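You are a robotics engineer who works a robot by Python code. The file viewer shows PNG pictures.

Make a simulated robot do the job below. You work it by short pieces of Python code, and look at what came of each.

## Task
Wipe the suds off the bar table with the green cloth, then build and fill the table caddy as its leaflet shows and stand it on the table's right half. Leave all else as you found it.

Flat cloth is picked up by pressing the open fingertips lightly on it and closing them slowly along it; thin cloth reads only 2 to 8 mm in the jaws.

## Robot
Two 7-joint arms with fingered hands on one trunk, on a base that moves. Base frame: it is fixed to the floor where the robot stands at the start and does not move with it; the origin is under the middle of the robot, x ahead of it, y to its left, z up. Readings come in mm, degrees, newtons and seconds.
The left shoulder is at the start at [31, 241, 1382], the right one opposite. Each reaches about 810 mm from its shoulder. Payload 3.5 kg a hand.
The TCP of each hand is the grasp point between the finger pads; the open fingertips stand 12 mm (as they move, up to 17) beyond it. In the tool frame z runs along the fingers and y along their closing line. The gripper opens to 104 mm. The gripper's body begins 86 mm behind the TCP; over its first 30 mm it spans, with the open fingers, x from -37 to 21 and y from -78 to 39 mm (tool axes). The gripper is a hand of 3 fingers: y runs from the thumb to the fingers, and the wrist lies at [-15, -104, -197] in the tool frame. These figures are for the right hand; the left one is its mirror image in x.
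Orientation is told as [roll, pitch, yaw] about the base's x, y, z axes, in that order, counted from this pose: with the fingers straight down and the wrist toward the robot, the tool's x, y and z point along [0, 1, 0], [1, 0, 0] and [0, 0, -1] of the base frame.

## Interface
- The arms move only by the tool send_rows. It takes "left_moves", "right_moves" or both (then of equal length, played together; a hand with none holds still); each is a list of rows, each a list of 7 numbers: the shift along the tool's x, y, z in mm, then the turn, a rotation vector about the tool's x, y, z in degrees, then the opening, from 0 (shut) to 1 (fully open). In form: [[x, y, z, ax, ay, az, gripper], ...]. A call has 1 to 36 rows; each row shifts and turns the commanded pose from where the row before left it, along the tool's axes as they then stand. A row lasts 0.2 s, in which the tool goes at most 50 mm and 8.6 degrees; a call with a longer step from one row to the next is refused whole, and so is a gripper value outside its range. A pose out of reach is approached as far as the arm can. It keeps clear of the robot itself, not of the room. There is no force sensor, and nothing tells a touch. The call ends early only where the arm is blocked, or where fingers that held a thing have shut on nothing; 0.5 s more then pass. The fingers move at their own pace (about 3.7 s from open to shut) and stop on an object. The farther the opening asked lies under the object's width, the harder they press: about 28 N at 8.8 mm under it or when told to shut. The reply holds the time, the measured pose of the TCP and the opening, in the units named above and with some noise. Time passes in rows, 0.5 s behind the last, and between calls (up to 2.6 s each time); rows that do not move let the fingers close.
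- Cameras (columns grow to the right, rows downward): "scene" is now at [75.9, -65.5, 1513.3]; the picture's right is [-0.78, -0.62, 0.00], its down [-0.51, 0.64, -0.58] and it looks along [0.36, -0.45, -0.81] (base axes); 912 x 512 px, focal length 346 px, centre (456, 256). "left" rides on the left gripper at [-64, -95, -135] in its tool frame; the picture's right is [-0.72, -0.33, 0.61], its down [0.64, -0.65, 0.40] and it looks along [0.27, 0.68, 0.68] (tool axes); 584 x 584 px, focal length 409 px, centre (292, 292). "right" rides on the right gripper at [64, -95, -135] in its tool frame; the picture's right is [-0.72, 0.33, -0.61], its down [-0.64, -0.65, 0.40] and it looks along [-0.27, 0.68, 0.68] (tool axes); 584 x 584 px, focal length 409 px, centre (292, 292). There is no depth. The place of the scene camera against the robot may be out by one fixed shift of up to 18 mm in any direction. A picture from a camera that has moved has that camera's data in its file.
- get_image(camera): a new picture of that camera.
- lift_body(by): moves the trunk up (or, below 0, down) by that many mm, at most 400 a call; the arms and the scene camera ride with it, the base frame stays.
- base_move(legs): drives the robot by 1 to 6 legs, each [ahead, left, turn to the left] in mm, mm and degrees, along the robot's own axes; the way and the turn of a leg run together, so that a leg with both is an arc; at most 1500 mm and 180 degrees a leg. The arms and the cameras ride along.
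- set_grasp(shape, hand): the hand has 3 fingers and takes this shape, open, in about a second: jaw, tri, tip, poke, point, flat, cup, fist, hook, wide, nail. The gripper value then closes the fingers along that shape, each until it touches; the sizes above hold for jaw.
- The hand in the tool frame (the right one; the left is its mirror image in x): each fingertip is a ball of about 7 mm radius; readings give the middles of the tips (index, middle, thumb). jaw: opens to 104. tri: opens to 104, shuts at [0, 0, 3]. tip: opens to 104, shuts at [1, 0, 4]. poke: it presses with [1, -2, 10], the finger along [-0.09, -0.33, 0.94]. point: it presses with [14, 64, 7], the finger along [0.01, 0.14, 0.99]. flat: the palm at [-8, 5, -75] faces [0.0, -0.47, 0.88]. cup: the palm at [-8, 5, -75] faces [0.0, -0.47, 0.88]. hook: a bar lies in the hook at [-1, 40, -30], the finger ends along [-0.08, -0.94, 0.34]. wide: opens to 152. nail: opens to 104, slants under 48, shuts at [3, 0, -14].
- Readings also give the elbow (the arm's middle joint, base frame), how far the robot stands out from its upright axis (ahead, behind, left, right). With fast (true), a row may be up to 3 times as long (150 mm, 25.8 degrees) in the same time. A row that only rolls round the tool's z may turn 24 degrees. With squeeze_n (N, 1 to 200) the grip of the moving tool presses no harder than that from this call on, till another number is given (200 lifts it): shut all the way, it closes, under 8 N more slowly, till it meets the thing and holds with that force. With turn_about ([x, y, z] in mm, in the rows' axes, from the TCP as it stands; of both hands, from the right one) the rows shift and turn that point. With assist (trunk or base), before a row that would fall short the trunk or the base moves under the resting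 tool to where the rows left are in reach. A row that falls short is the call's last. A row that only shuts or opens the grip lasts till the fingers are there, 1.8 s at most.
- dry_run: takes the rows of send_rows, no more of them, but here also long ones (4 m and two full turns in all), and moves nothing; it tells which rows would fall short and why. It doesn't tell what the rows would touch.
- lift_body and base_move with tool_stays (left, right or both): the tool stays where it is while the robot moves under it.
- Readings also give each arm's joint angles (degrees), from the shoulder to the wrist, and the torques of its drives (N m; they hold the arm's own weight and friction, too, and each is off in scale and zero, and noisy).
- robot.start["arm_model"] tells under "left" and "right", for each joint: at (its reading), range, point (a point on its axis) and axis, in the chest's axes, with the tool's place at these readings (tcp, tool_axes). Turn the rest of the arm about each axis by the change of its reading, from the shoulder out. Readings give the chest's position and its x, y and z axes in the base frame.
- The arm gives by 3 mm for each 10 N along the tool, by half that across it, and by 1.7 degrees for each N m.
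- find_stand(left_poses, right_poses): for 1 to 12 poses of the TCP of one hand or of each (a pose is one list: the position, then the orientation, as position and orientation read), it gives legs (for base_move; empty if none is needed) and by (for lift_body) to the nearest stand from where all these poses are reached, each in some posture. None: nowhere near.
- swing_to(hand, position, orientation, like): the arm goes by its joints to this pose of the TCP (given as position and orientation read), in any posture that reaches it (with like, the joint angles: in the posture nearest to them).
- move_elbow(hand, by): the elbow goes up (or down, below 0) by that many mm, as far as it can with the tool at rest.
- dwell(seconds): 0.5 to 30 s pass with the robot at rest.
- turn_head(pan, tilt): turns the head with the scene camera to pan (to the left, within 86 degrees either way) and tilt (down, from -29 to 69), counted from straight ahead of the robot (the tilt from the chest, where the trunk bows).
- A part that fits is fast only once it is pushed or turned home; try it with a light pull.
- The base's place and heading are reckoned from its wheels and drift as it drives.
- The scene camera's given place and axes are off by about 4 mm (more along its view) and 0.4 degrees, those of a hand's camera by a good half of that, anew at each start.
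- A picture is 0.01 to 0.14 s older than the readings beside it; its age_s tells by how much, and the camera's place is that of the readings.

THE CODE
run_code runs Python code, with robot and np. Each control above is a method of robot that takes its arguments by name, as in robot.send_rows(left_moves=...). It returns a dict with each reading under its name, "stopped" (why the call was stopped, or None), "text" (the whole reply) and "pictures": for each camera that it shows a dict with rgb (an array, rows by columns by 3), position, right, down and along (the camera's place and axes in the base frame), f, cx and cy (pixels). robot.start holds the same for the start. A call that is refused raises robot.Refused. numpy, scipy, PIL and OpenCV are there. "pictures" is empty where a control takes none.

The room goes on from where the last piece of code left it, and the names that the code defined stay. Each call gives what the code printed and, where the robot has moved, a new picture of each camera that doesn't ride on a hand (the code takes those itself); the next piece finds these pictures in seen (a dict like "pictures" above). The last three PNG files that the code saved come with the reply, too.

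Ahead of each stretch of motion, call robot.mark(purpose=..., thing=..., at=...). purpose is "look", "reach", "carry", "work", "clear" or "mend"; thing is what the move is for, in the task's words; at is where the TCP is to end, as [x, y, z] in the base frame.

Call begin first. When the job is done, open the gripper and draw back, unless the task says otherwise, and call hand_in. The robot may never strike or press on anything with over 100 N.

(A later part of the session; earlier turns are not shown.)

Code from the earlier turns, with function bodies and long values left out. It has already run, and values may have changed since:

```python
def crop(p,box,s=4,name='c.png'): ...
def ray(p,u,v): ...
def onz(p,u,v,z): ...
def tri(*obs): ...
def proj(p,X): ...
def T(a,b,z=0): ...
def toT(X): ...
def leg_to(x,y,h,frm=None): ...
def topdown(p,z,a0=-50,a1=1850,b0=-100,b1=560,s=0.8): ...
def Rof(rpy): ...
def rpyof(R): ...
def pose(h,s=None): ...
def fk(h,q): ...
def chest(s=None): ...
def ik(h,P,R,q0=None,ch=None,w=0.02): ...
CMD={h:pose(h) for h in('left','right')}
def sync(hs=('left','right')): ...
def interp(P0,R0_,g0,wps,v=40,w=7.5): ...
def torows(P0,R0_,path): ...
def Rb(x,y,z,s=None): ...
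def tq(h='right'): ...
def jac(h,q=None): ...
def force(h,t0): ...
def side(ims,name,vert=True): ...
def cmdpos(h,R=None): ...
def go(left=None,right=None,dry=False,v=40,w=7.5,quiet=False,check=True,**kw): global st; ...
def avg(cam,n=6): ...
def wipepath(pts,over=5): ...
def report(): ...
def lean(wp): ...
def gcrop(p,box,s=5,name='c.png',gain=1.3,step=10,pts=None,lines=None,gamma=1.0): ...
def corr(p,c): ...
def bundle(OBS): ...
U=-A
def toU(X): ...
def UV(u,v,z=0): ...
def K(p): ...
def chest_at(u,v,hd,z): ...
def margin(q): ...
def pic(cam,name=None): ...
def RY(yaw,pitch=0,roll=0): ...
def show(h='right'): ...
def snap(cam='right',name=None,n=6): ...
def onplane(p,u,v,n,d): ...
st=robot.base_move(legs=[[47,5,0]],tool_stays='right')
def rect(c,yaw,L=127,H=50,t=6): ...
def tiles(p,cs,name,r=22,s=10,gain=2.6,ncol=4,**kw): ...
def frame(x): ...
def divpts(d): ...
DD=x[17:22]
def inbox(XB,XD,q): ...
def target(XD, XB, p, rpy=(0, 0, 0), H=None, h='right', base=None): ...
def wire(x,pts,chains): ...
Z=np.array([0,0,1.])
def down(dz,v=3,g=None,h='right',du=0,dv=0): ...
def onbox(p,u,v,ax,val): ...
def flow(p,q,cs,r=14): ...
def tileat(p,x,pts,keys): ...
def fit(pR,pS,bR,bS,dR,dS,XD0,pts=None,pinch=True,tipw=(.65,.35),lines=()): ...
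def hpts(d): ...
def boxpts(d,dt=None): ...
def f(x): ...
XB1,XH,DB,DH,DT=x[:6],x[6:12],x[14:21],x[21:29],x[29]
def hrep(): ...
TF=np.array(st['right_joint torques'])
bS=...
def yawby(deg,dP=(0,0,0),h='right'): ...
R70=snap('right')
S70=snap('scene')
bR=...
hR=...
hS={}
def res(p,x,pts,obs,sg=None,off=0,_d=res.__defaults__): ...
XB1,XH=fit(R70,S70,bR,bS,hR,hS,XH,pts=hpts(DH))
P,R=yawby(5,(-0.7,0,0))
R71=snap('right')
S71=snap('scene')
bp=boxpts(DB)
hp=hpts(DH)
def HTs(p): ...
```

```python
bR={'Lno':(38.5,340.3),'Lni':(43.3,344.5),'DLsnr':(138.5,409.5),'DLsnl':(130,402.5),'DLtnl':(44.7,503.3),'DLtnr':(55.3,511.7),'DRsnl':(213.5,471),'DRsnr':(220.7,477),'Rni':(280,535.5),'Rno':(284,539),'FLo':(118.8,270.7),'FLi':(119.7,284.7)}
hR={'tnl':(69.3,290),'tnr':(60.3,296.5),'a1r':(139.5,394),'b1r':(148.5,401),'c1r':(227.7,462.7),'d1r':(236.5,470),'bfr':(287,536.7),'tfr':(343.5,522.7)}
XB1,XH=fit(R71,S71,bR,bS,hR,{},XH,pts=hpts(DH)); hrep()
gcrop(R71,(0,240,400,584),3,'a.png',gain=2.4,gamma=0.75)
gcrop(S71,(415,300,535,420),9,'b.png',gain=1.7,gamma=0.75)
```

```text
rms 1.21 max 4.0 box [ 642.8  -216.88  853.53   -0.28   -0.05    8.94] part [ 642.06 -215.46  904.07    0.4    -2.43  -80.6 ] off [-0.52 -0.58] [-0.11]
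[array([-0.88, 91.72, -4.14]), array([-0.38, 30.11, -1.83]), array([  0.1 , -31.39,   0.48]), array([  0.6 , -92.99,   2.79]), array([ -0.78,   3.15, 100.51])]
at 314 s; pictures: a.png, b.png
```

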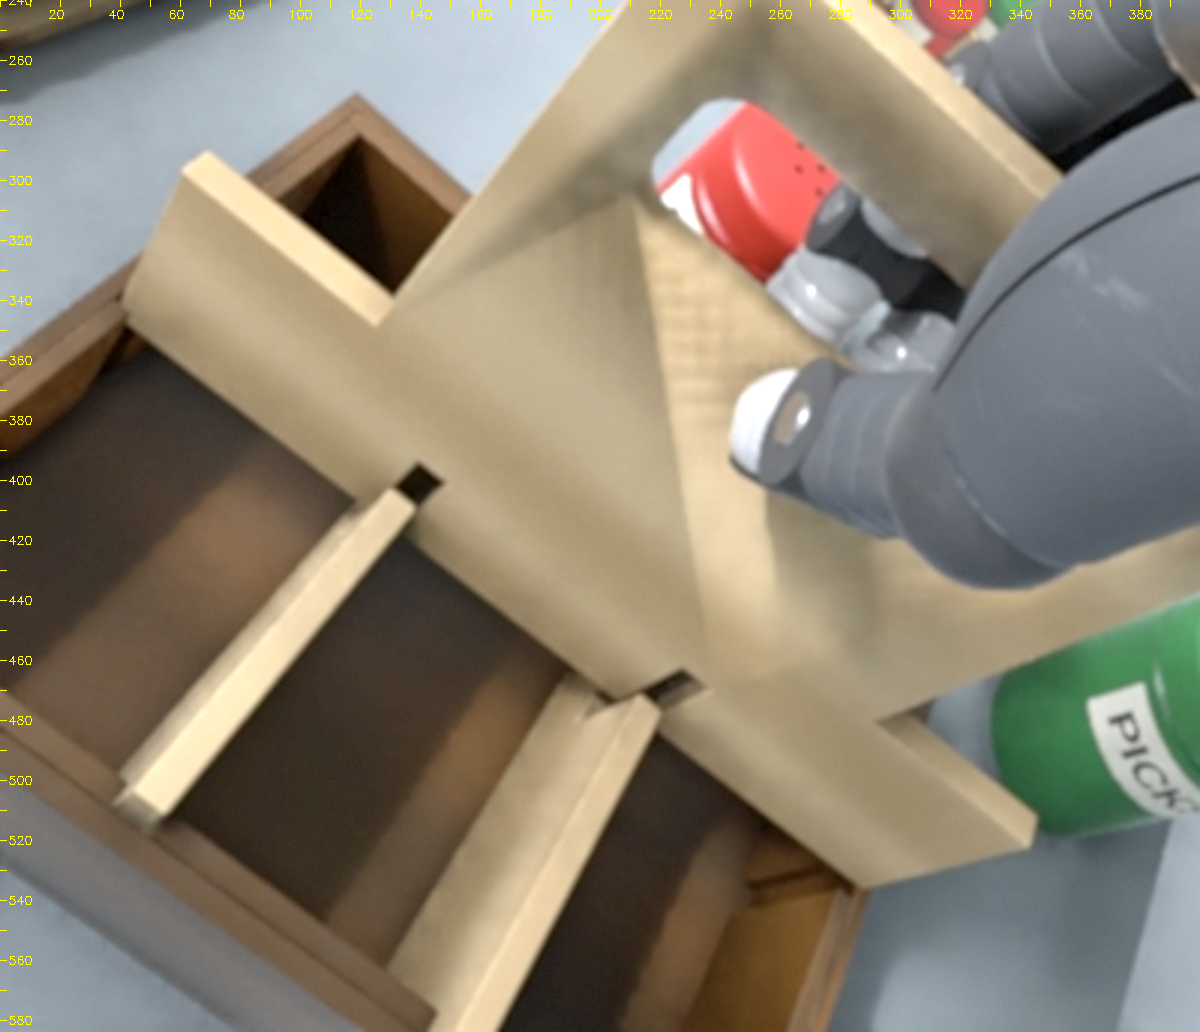

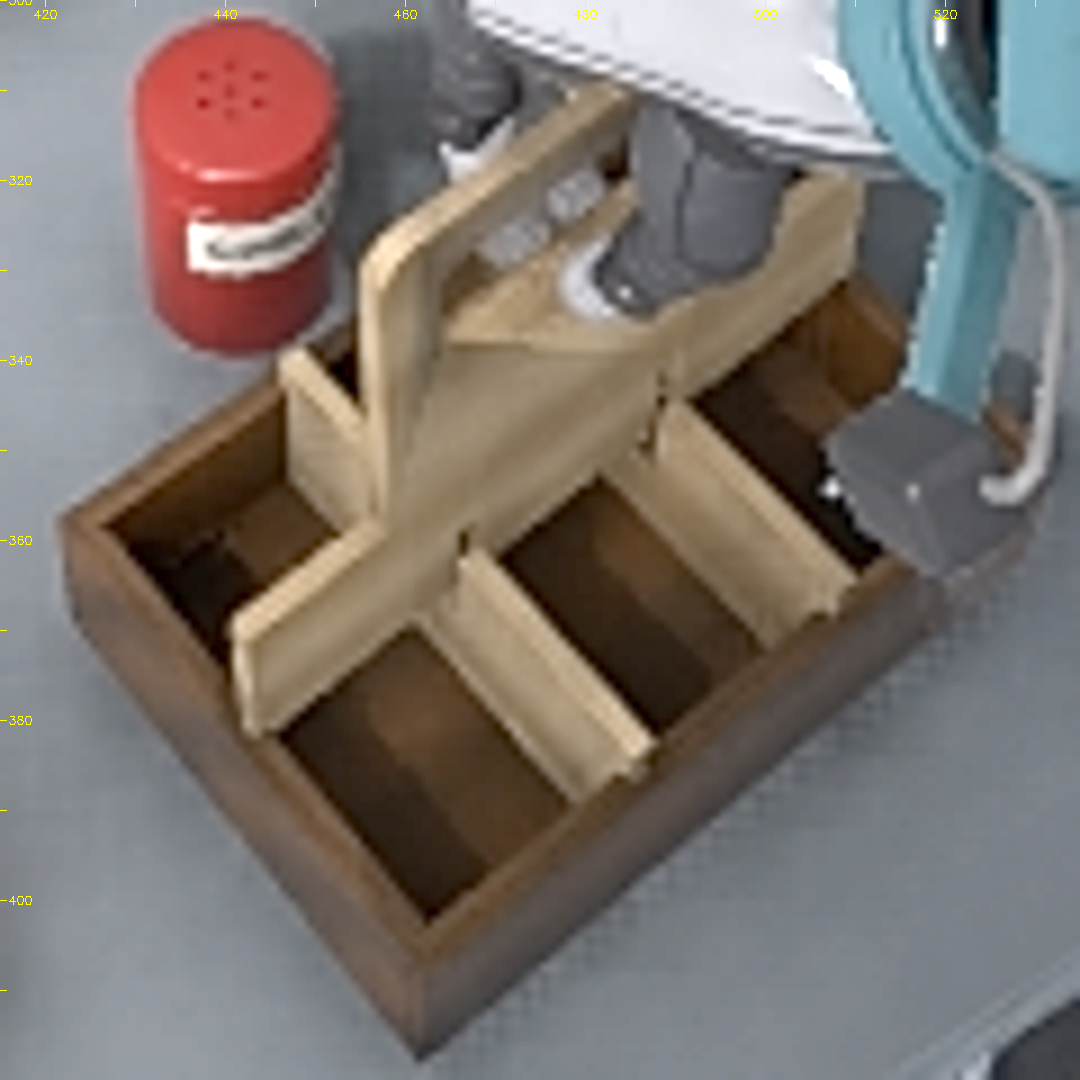

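```python
robot.mark(purpose='work',thing='caddy handle board',at=list(map(float,CMD['right'][0]-42*Z)))
TF=np.array(st['right_joint torques'])
down(7,v=1.2)
R72=snap('right'); S72=snap('scene')
XH[2]-=7
tiles(R72,HTs(R72),'c.png',gain=2.6,gamma=0.8); show('right')
```

```text
right pos [ 523.4 -426.   951.4] err [ 0.87 -0.87  0.81] rpy [1.9, -6.6, -5.9] gap 5.4 q [16.1, 60.0, -50.4, 112.8, 17.5, -39.3, 49.5]
  dF [-1.63 -0.54  2.24] tips [[6.8, 8.7, 4.1], [-11.1, 7.2, 3.9], [1.9, -8.1, 1.7]]
   right uv [ 640.19 -213.49  951.4 ] cmd [ 639.07 -212.98  950.59] rpy [ 1.9 -6.6 14.8] elbow [ 324.04 -441.67 1221.9 ]
at 315 s; pictures: scene, c.png
```

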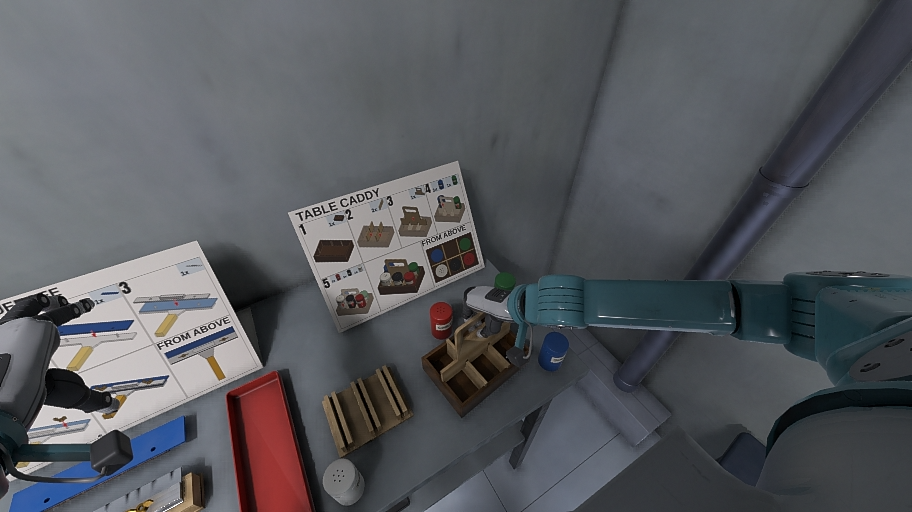

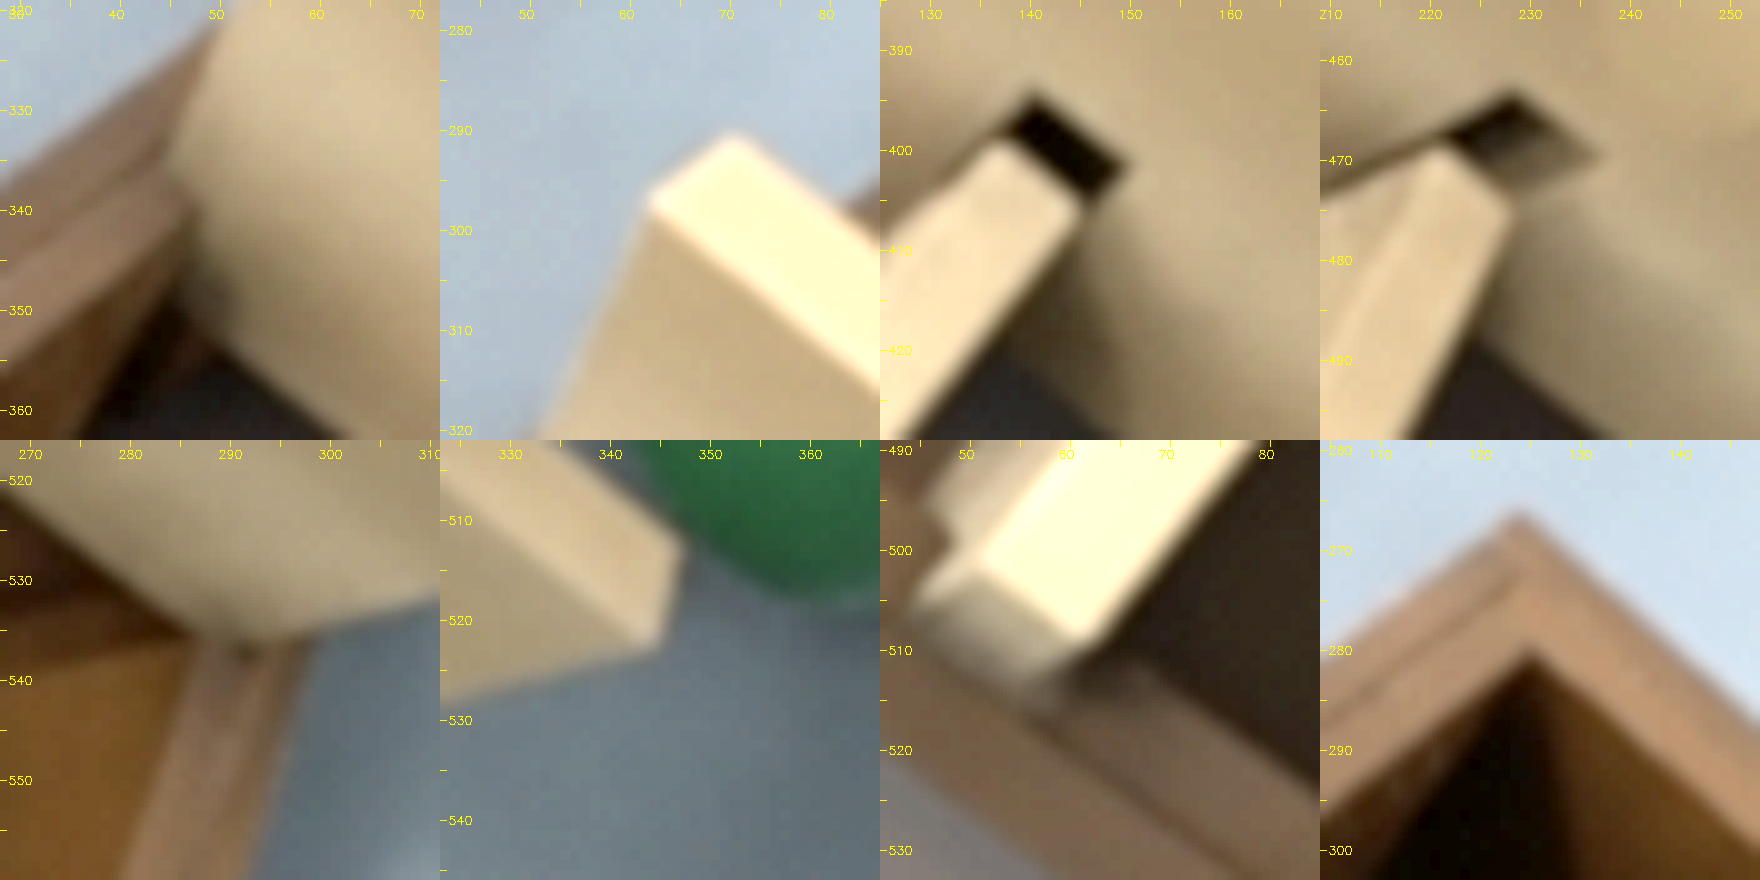

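```python
P1,_=yawby(0,(0.5,-2.5,-6)); P2,R2=yawby(-2,(0.5,-2.8,-33))
go(right=[(P1,None,None,2),(P2,R2,None,3)])
print(st['right_fingertips'],toU(force('right',TF)))
R73=snap('right'); S73=snap('scene')
XH[2]-=33
tiles(R73,HTs(R73),'c.png',gain=2.6,gamma=0.8); show('right')
gcrop(R73,(0,220,420,584),3,'a.png',gain=2.4,gamma=0.75)
gcrop(S73,(415,300,535,420),9,'b.png',gain=1.7,gamma=0.75)
```

```text
right pos [ 524.2 -427.4  919. ] err [1.76 0.74 1.4 ] rpy [1.9, -6.6, -7.9] gap 5.4 q [13.4, 55.9, -49.7, 107.0, 12.8, -36.7, 51.1]
[[6.8, 8.7, 4.1], [-11.1, 7.2, 3.9], [1.9, -8.1, 1.7]] [ 0.38 -0.28  1.8 ]
   right uv [ 641.43 -214.52  919.  ] cmd [ 640.05 -215.83  917.6 ] rpy [ 1.9 -6.6 12.8] elbow [ 320.56 -424.82 1206.4 ]
at 318 s; pictures: scene, c.png, a.png, b.png
```

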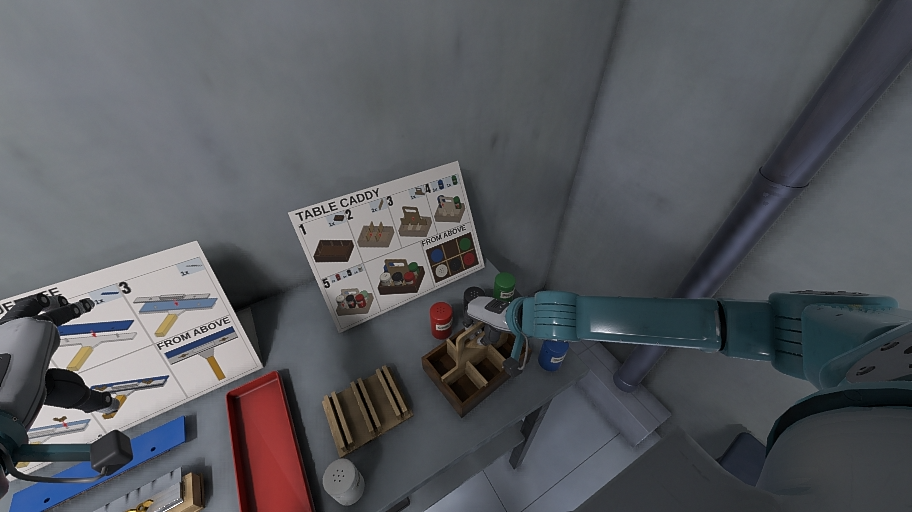

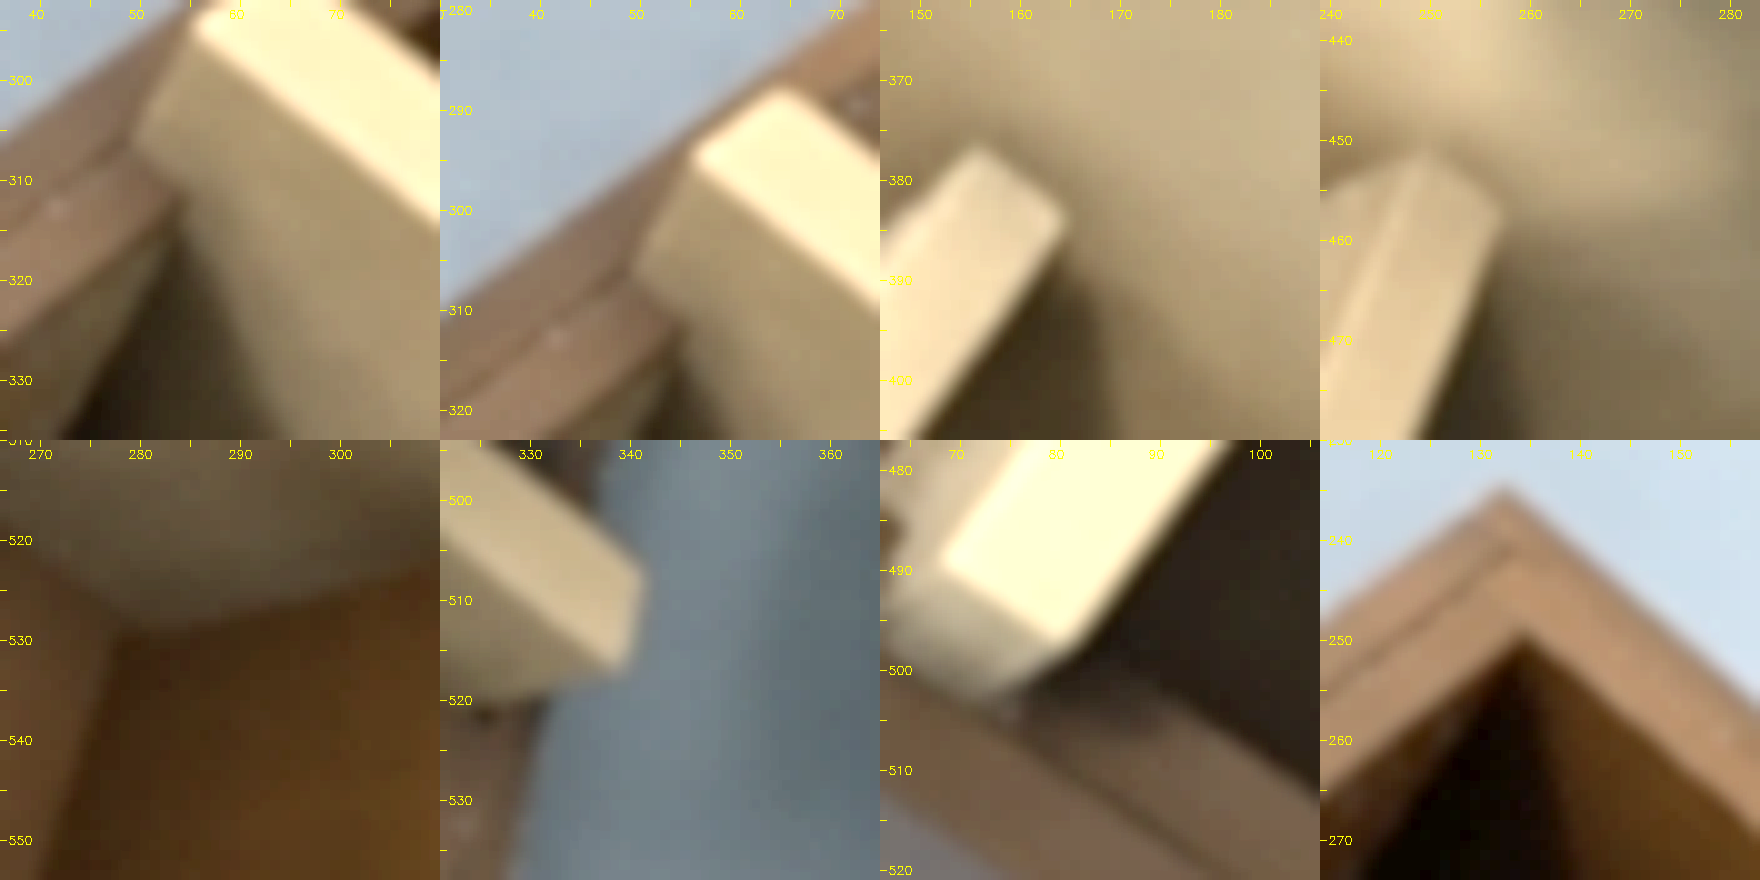

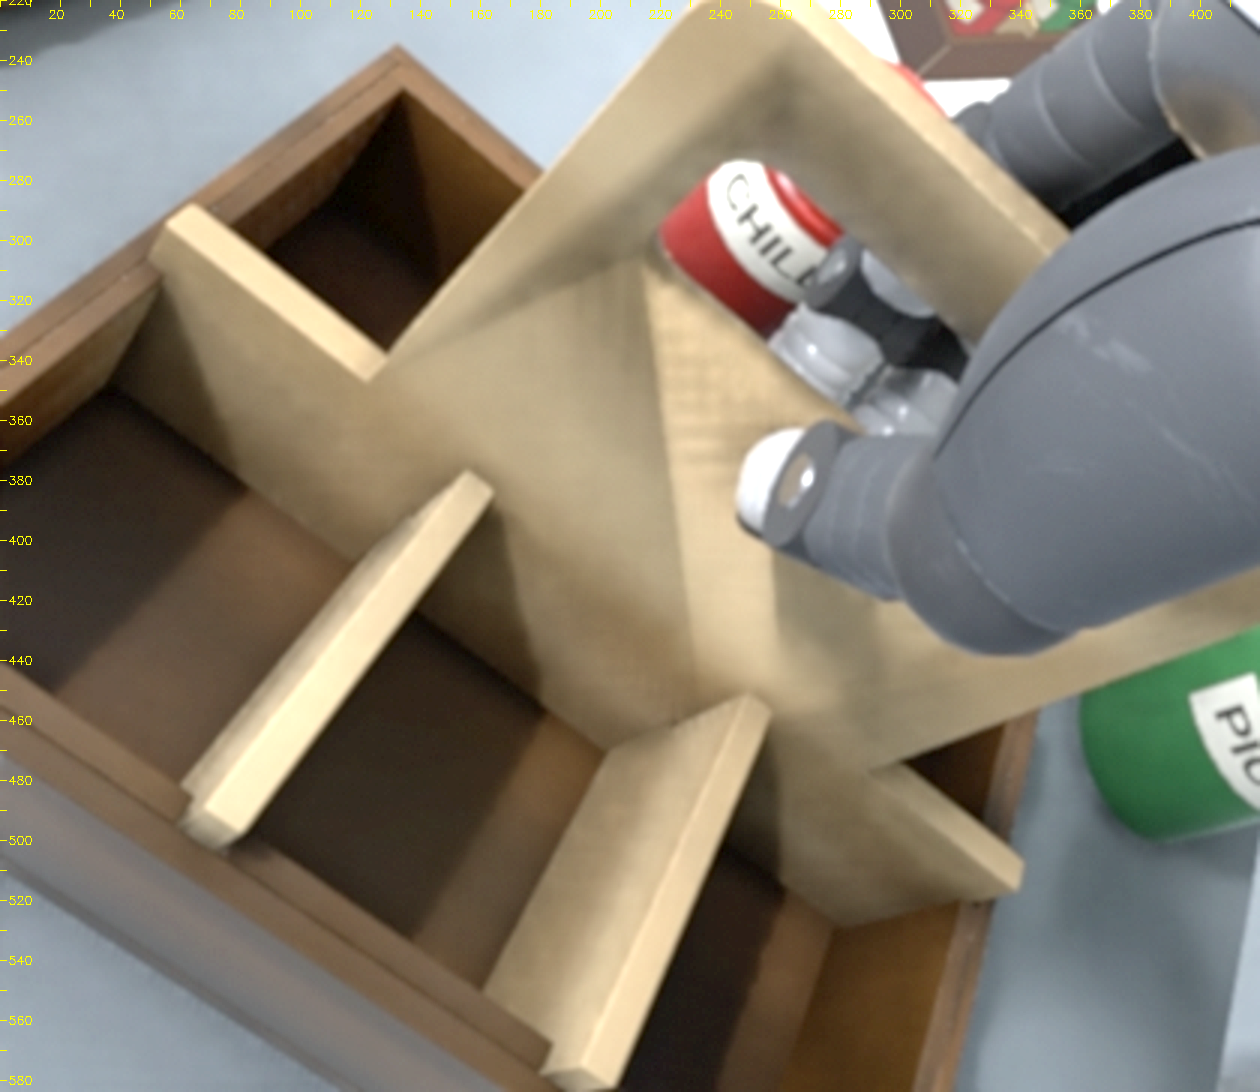

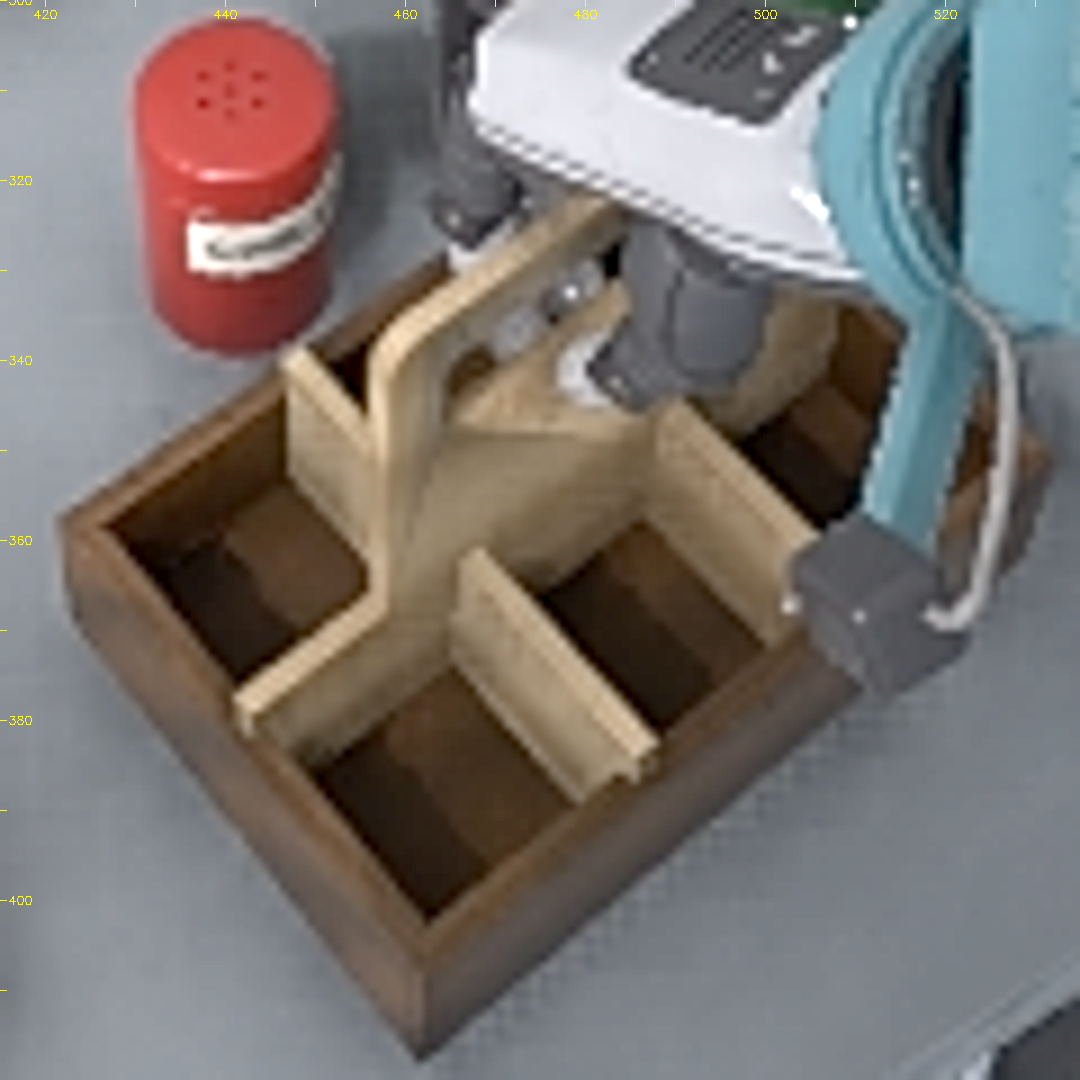

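```python
TF=np.array(st['right_joint torques'])
robot.mark(purpose='work',thing='caddy handle board',at=list(map(float,CMD['right'][0]-3*Z)))
P=CMD['right'][0]
go(right=[(P-1.5*Z,None,0,0.5),(P-9*Z,None,0,1.2)],squeeze_n=200)
print(st['right_fingertips'],toU(force('right',TF)))
R74=snap('right'); S74=snap('scene')
HT=HTs(R74)
tiles(R74,HT,'c.png',gain=2.6,gamma=0.8); show('right')
FP=[(60,292),(339,512),(124,345),(132,236),(75,494),(190,570),(160,380)]
print(flow(R73,R74,FP,r=8))
```

```text
right pos [ 525.  -428.5  916.3] err [ 2.56 -0.36  7.7 ] rpy [1.9, -7.0, -8.1] gap 4.3 q [13.1, 55.4, -49.4, 106.3, 12.2, -36.1, 51.1]
[[6.6, 8.1, 3.5], [-11.1, 7.2, 3.9], [0.3, -6.1, 1.1]] [-0.27 -2.82  9.84]
   right uv [ 642.57 -215.26  916.3 ] cmd [ 640.05 -215.83  908.6 ] rpy [ 1.9 -7.  12.6] elbow [ 319.53 -426.06 1201.9 ]
[[-1.29 -1.22]
 [ 0.3  -1.05]
 [-0.27 -0.91]
 [-1.46 -2.76]
 [-0.81 -0.88]
 [ 1.56 -0.07]
 [-0.48 -1.73]]
at 321 s; pictures: scene, c.png
```

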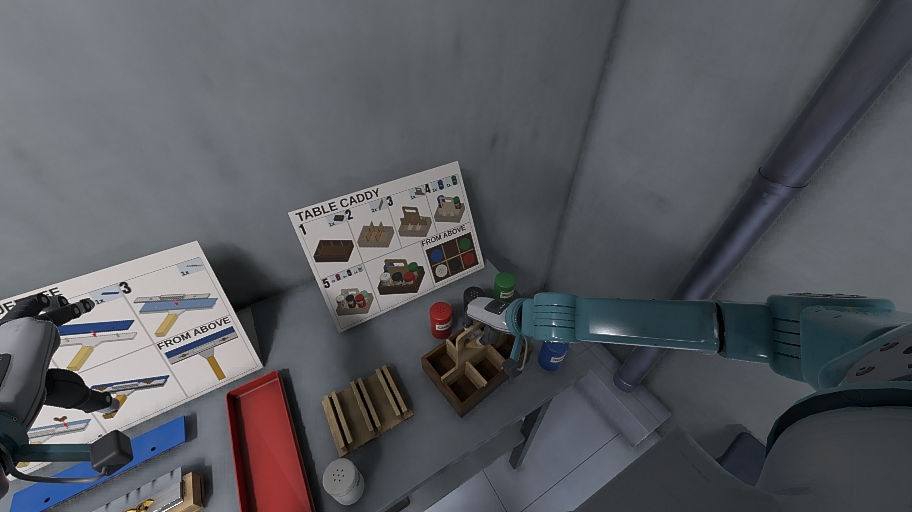

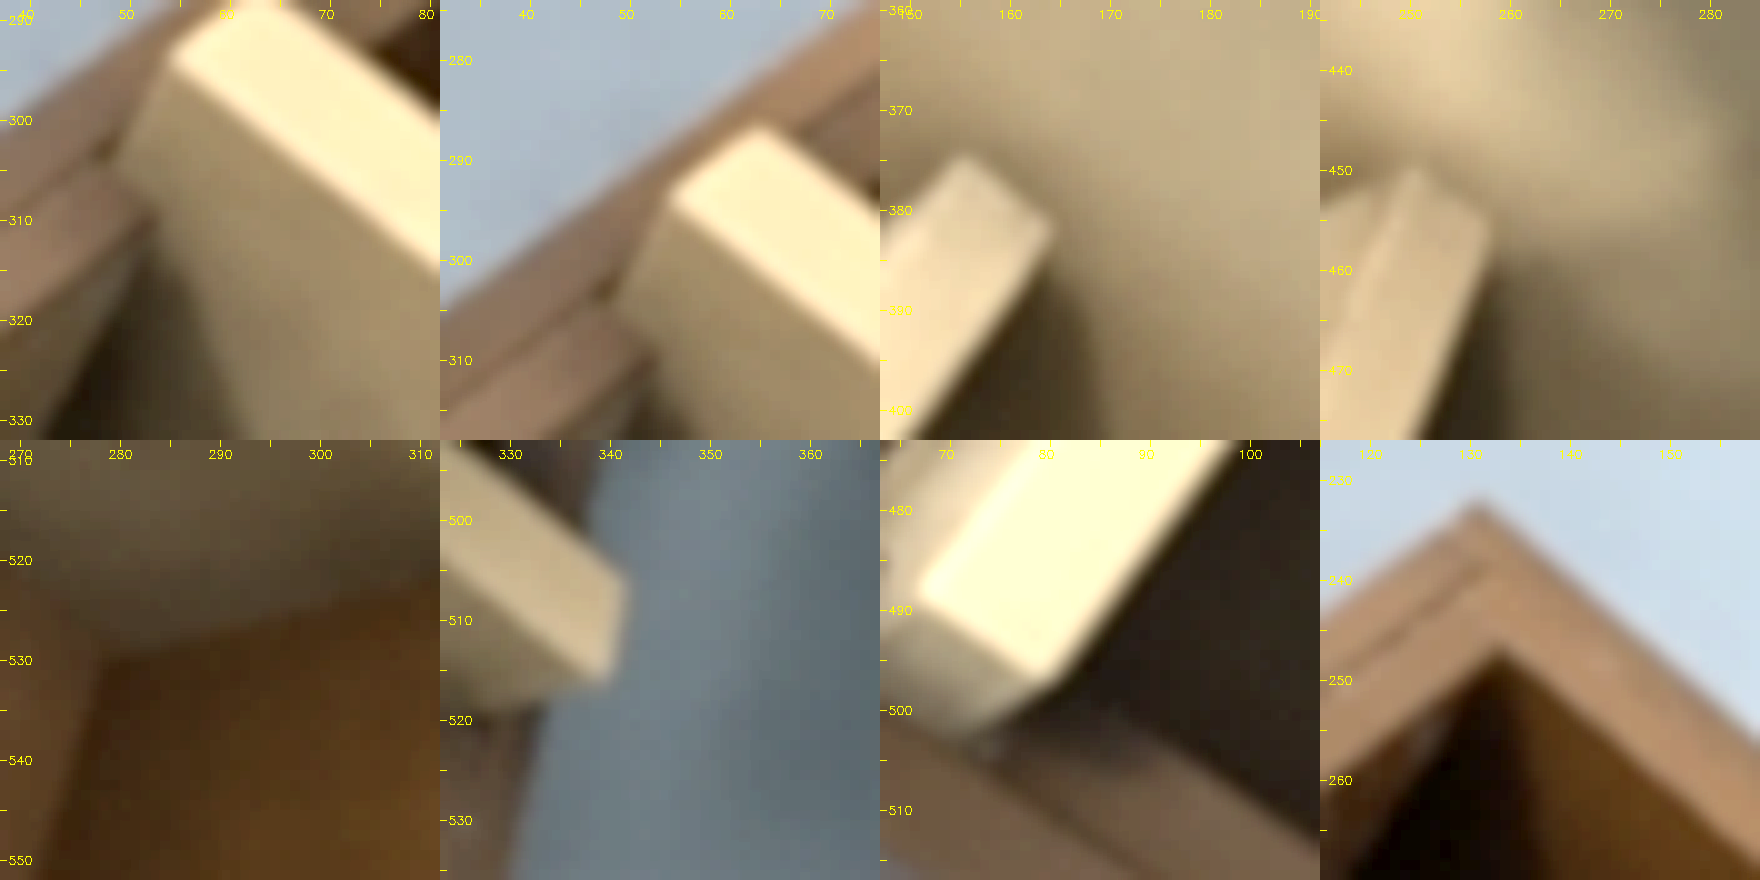

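```python
P=CMD['right'][0]
go(right=[(P-3.5*Z,None,0,1.2)]); print(st['right_fingertips'],toU(force('right',TF)))
R75=snap('right'); print(flow(R74,R75,FP,r=8))
Pp=P.copy(); Pp[2]=923; Pp=Pp+1.2*U
go(right=[(Pp,None,0,3)]); print(st['right_fingertips'],toU(force('right',TF)))
R76=snap('right'); S76=snap('scene'); print(flow(R75,R76,FP,r=8))
tiles(R76,HT,'c.png',gain=2.6,gamma=0.8); show('right')
side([gcrop(S,(415,300,535,425),6,None,gain=1.7,gamma=0.75) for S in (S74,S76)],'b.png',False)
```

```text
right pos [ 525.4 -428.4  915.9] err [ 2.96 -0.26 10.8 ] rpy [1.8, -7.2, -8.0] gap 4.3 q [13.0, 55.3, -49.4, 106.0, 12.0, -35.9, 51.1]
[[6.6, 8.1, 3.5], [-9.9, 7.3, 2.7], [0.3, -6.1, 1.1]] [-3.88 -4.8  17.57]
[[-0.02 -0.11]
 [ 0.32 -0.01]
 [-0.05 -0.17]
 [-0.11 -0.11]
 [ 0.05  0.18]
 [ 0.47  0.53]
 [ 0.13  0.03]]
right pos [ 524.3 -426.6  923.1] err [0.73 1.96 0.1 ] rpy [2.0, -6.5, -7.9] gap 3.9 q [13.6, 56.0, -49.4, 107.7, 13.4, -37.6, 50.8]
[[8.4, 7.8, 3.4], [-9.2, 7.9, 4.0], [0.7, -7.2, 0.6]] [ 1.81  1.2  -6.85]
[[-7.47  4.92]
 [-0.36 -5.31]
 [-4.7   3.79]
 [-8.53  1.69]
 [ 0.16  6.12]
 [ 2.19 -0.26]
 [-3.1   2.14]]
   right uv [ 641.25 -213.73  923.1 ] cmd [ 641.25 -215.83  923.  ] rpy [ 2.  -6.5 12.8] elbow [ 319.49 -425.11 1202.  ]
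at 323 s; pictures: scene, c.png, b.png
```

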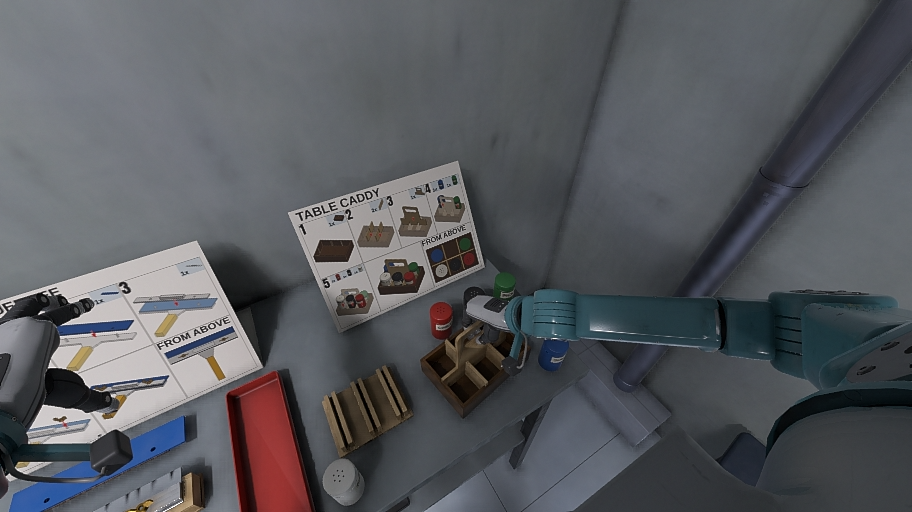

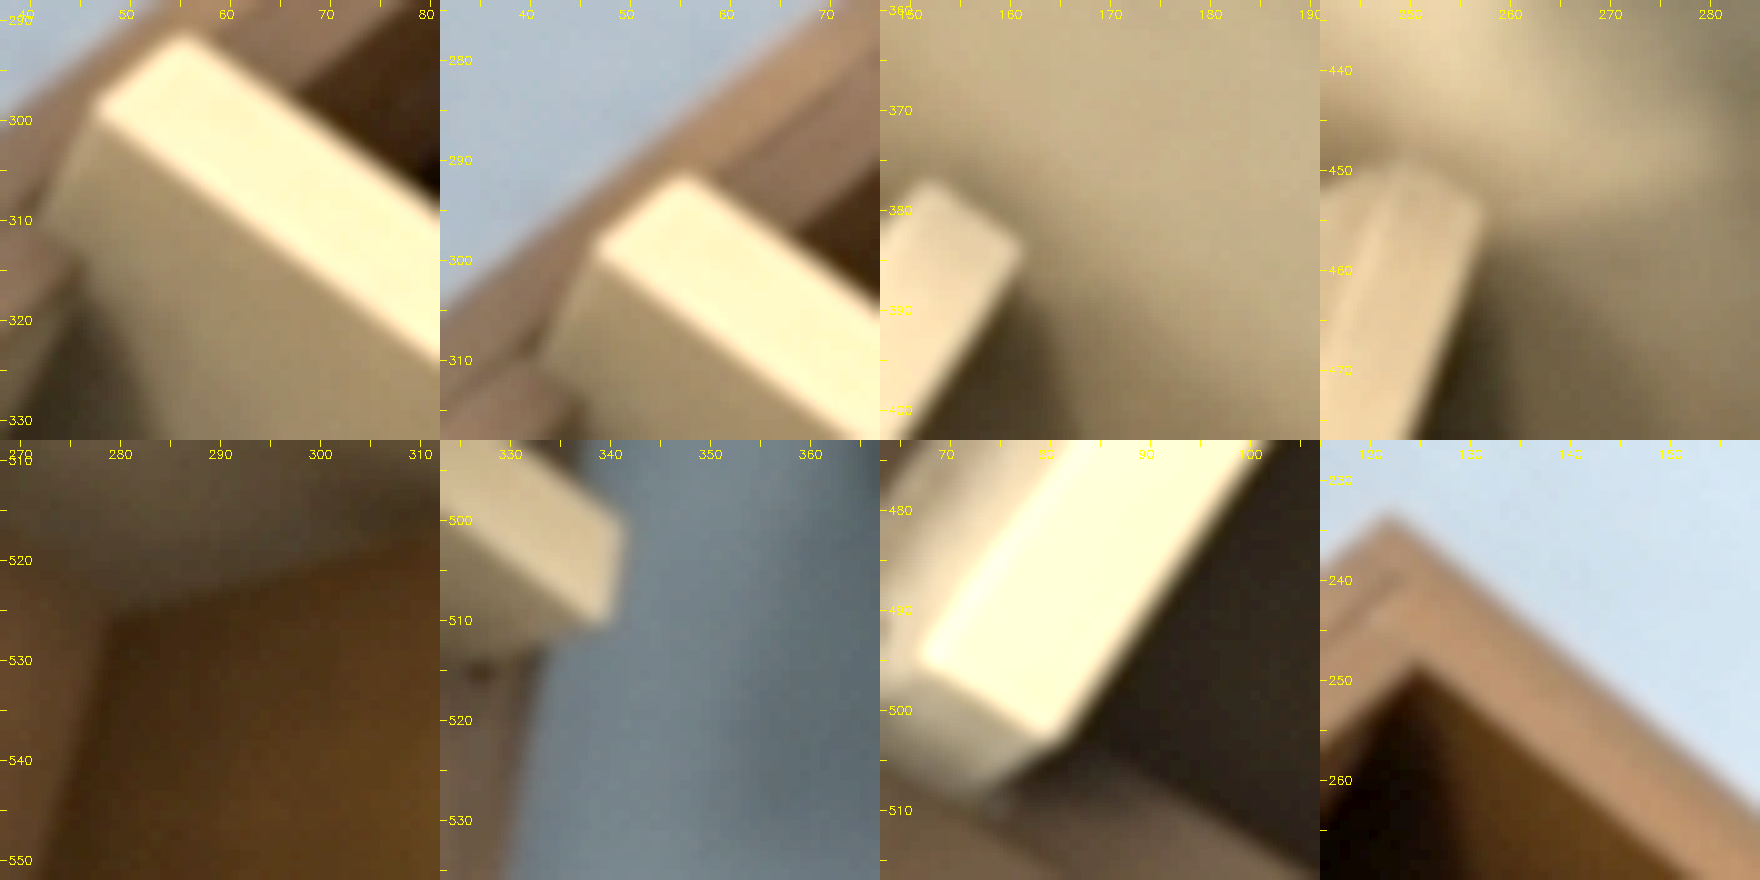

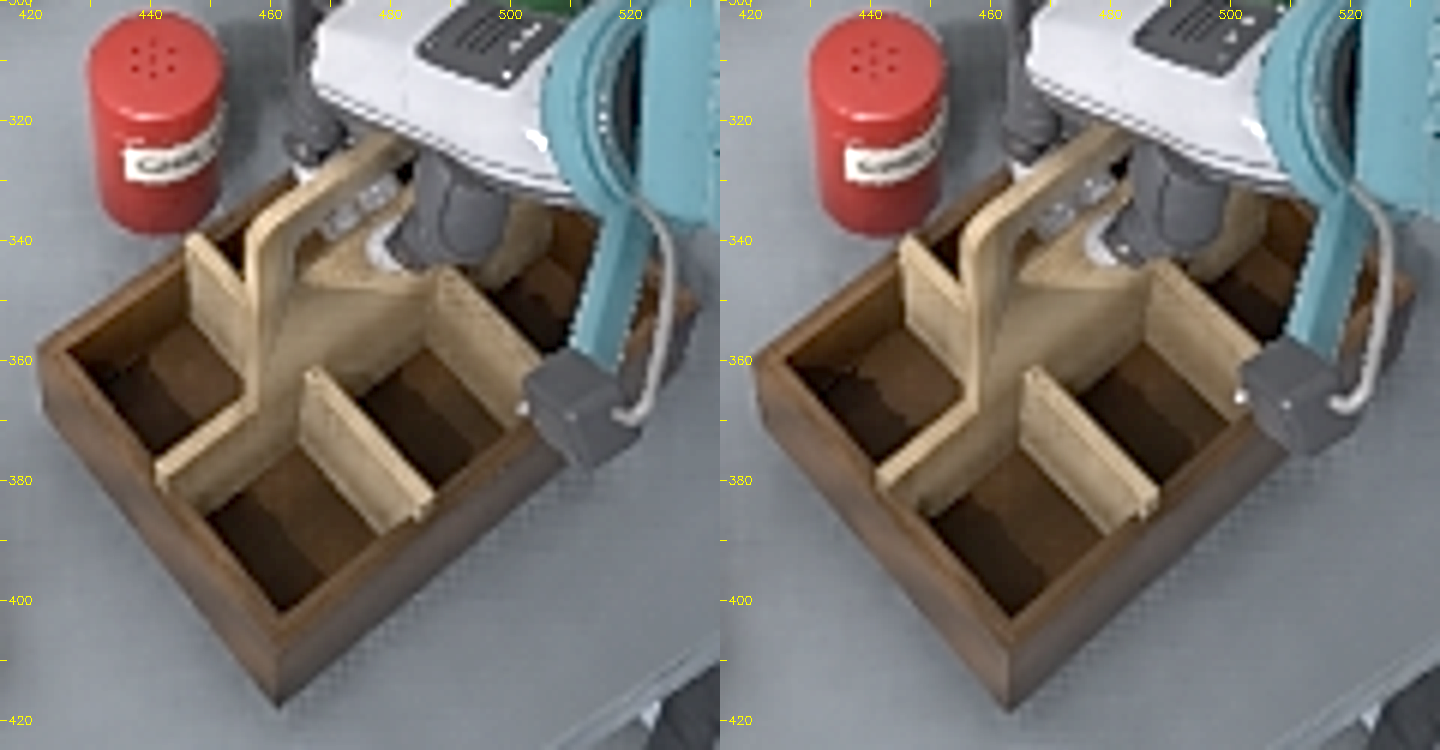

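```python
go(right=[(CMD['right'][0]+7*Z,None,0,3)]); print(st['right_fingertips'],toU(force('right',TF)))
R77=snap('right'); S77=snap('scene'); FP2=[(52,296),(339,507),(119,348),(123,236),(75,500),(193,570),(157,381),(385,490)]
print(flow(R76,R77,FP2,r=8))
tiles(R77,HT,'c.png',gain=2.6,gamma=0.8); show('right')
side([gcrop(S,(415,300,535,425),6,None,gain=1.7,gamma=0.75) for S in (S76,S77)],'b.png',False)
```

```text
right pos [ 524.9 -429.5  930.4] err [ 1.33 -0.94  0.4 ] rpy [2.0, -6.6, -7.8] gap 3.9 q [14.1, 56.8, -49.3, 109.0, 14.4, -38.4, 50.6]
[[8.4, 7.8, 3.4], [-9.2, 7.9, 4.0], [0.7, -7.2, 0.6]] [ 1.08  1.18 -6.32]
[[ 0.62 -0.11]
 [ 0.1  -0.76]
 [ 0.23 -0.36]
 [ 0.58 -0.66]
 [ 0.54 -0.74]
 [ 0.44 -0.76]
 [ 0.28 -0.28]
 [-8.43  4.21]]
   right uv [ 642.83 -216.23  930.4 ] cmd [ 641.25 -215.83  930.  ] rpy [ 2.  -6.6 12.9] elbow [ 323.41 -428.98 1211.  ]
at 324 s; pictures: scene, c.png, b.png
```

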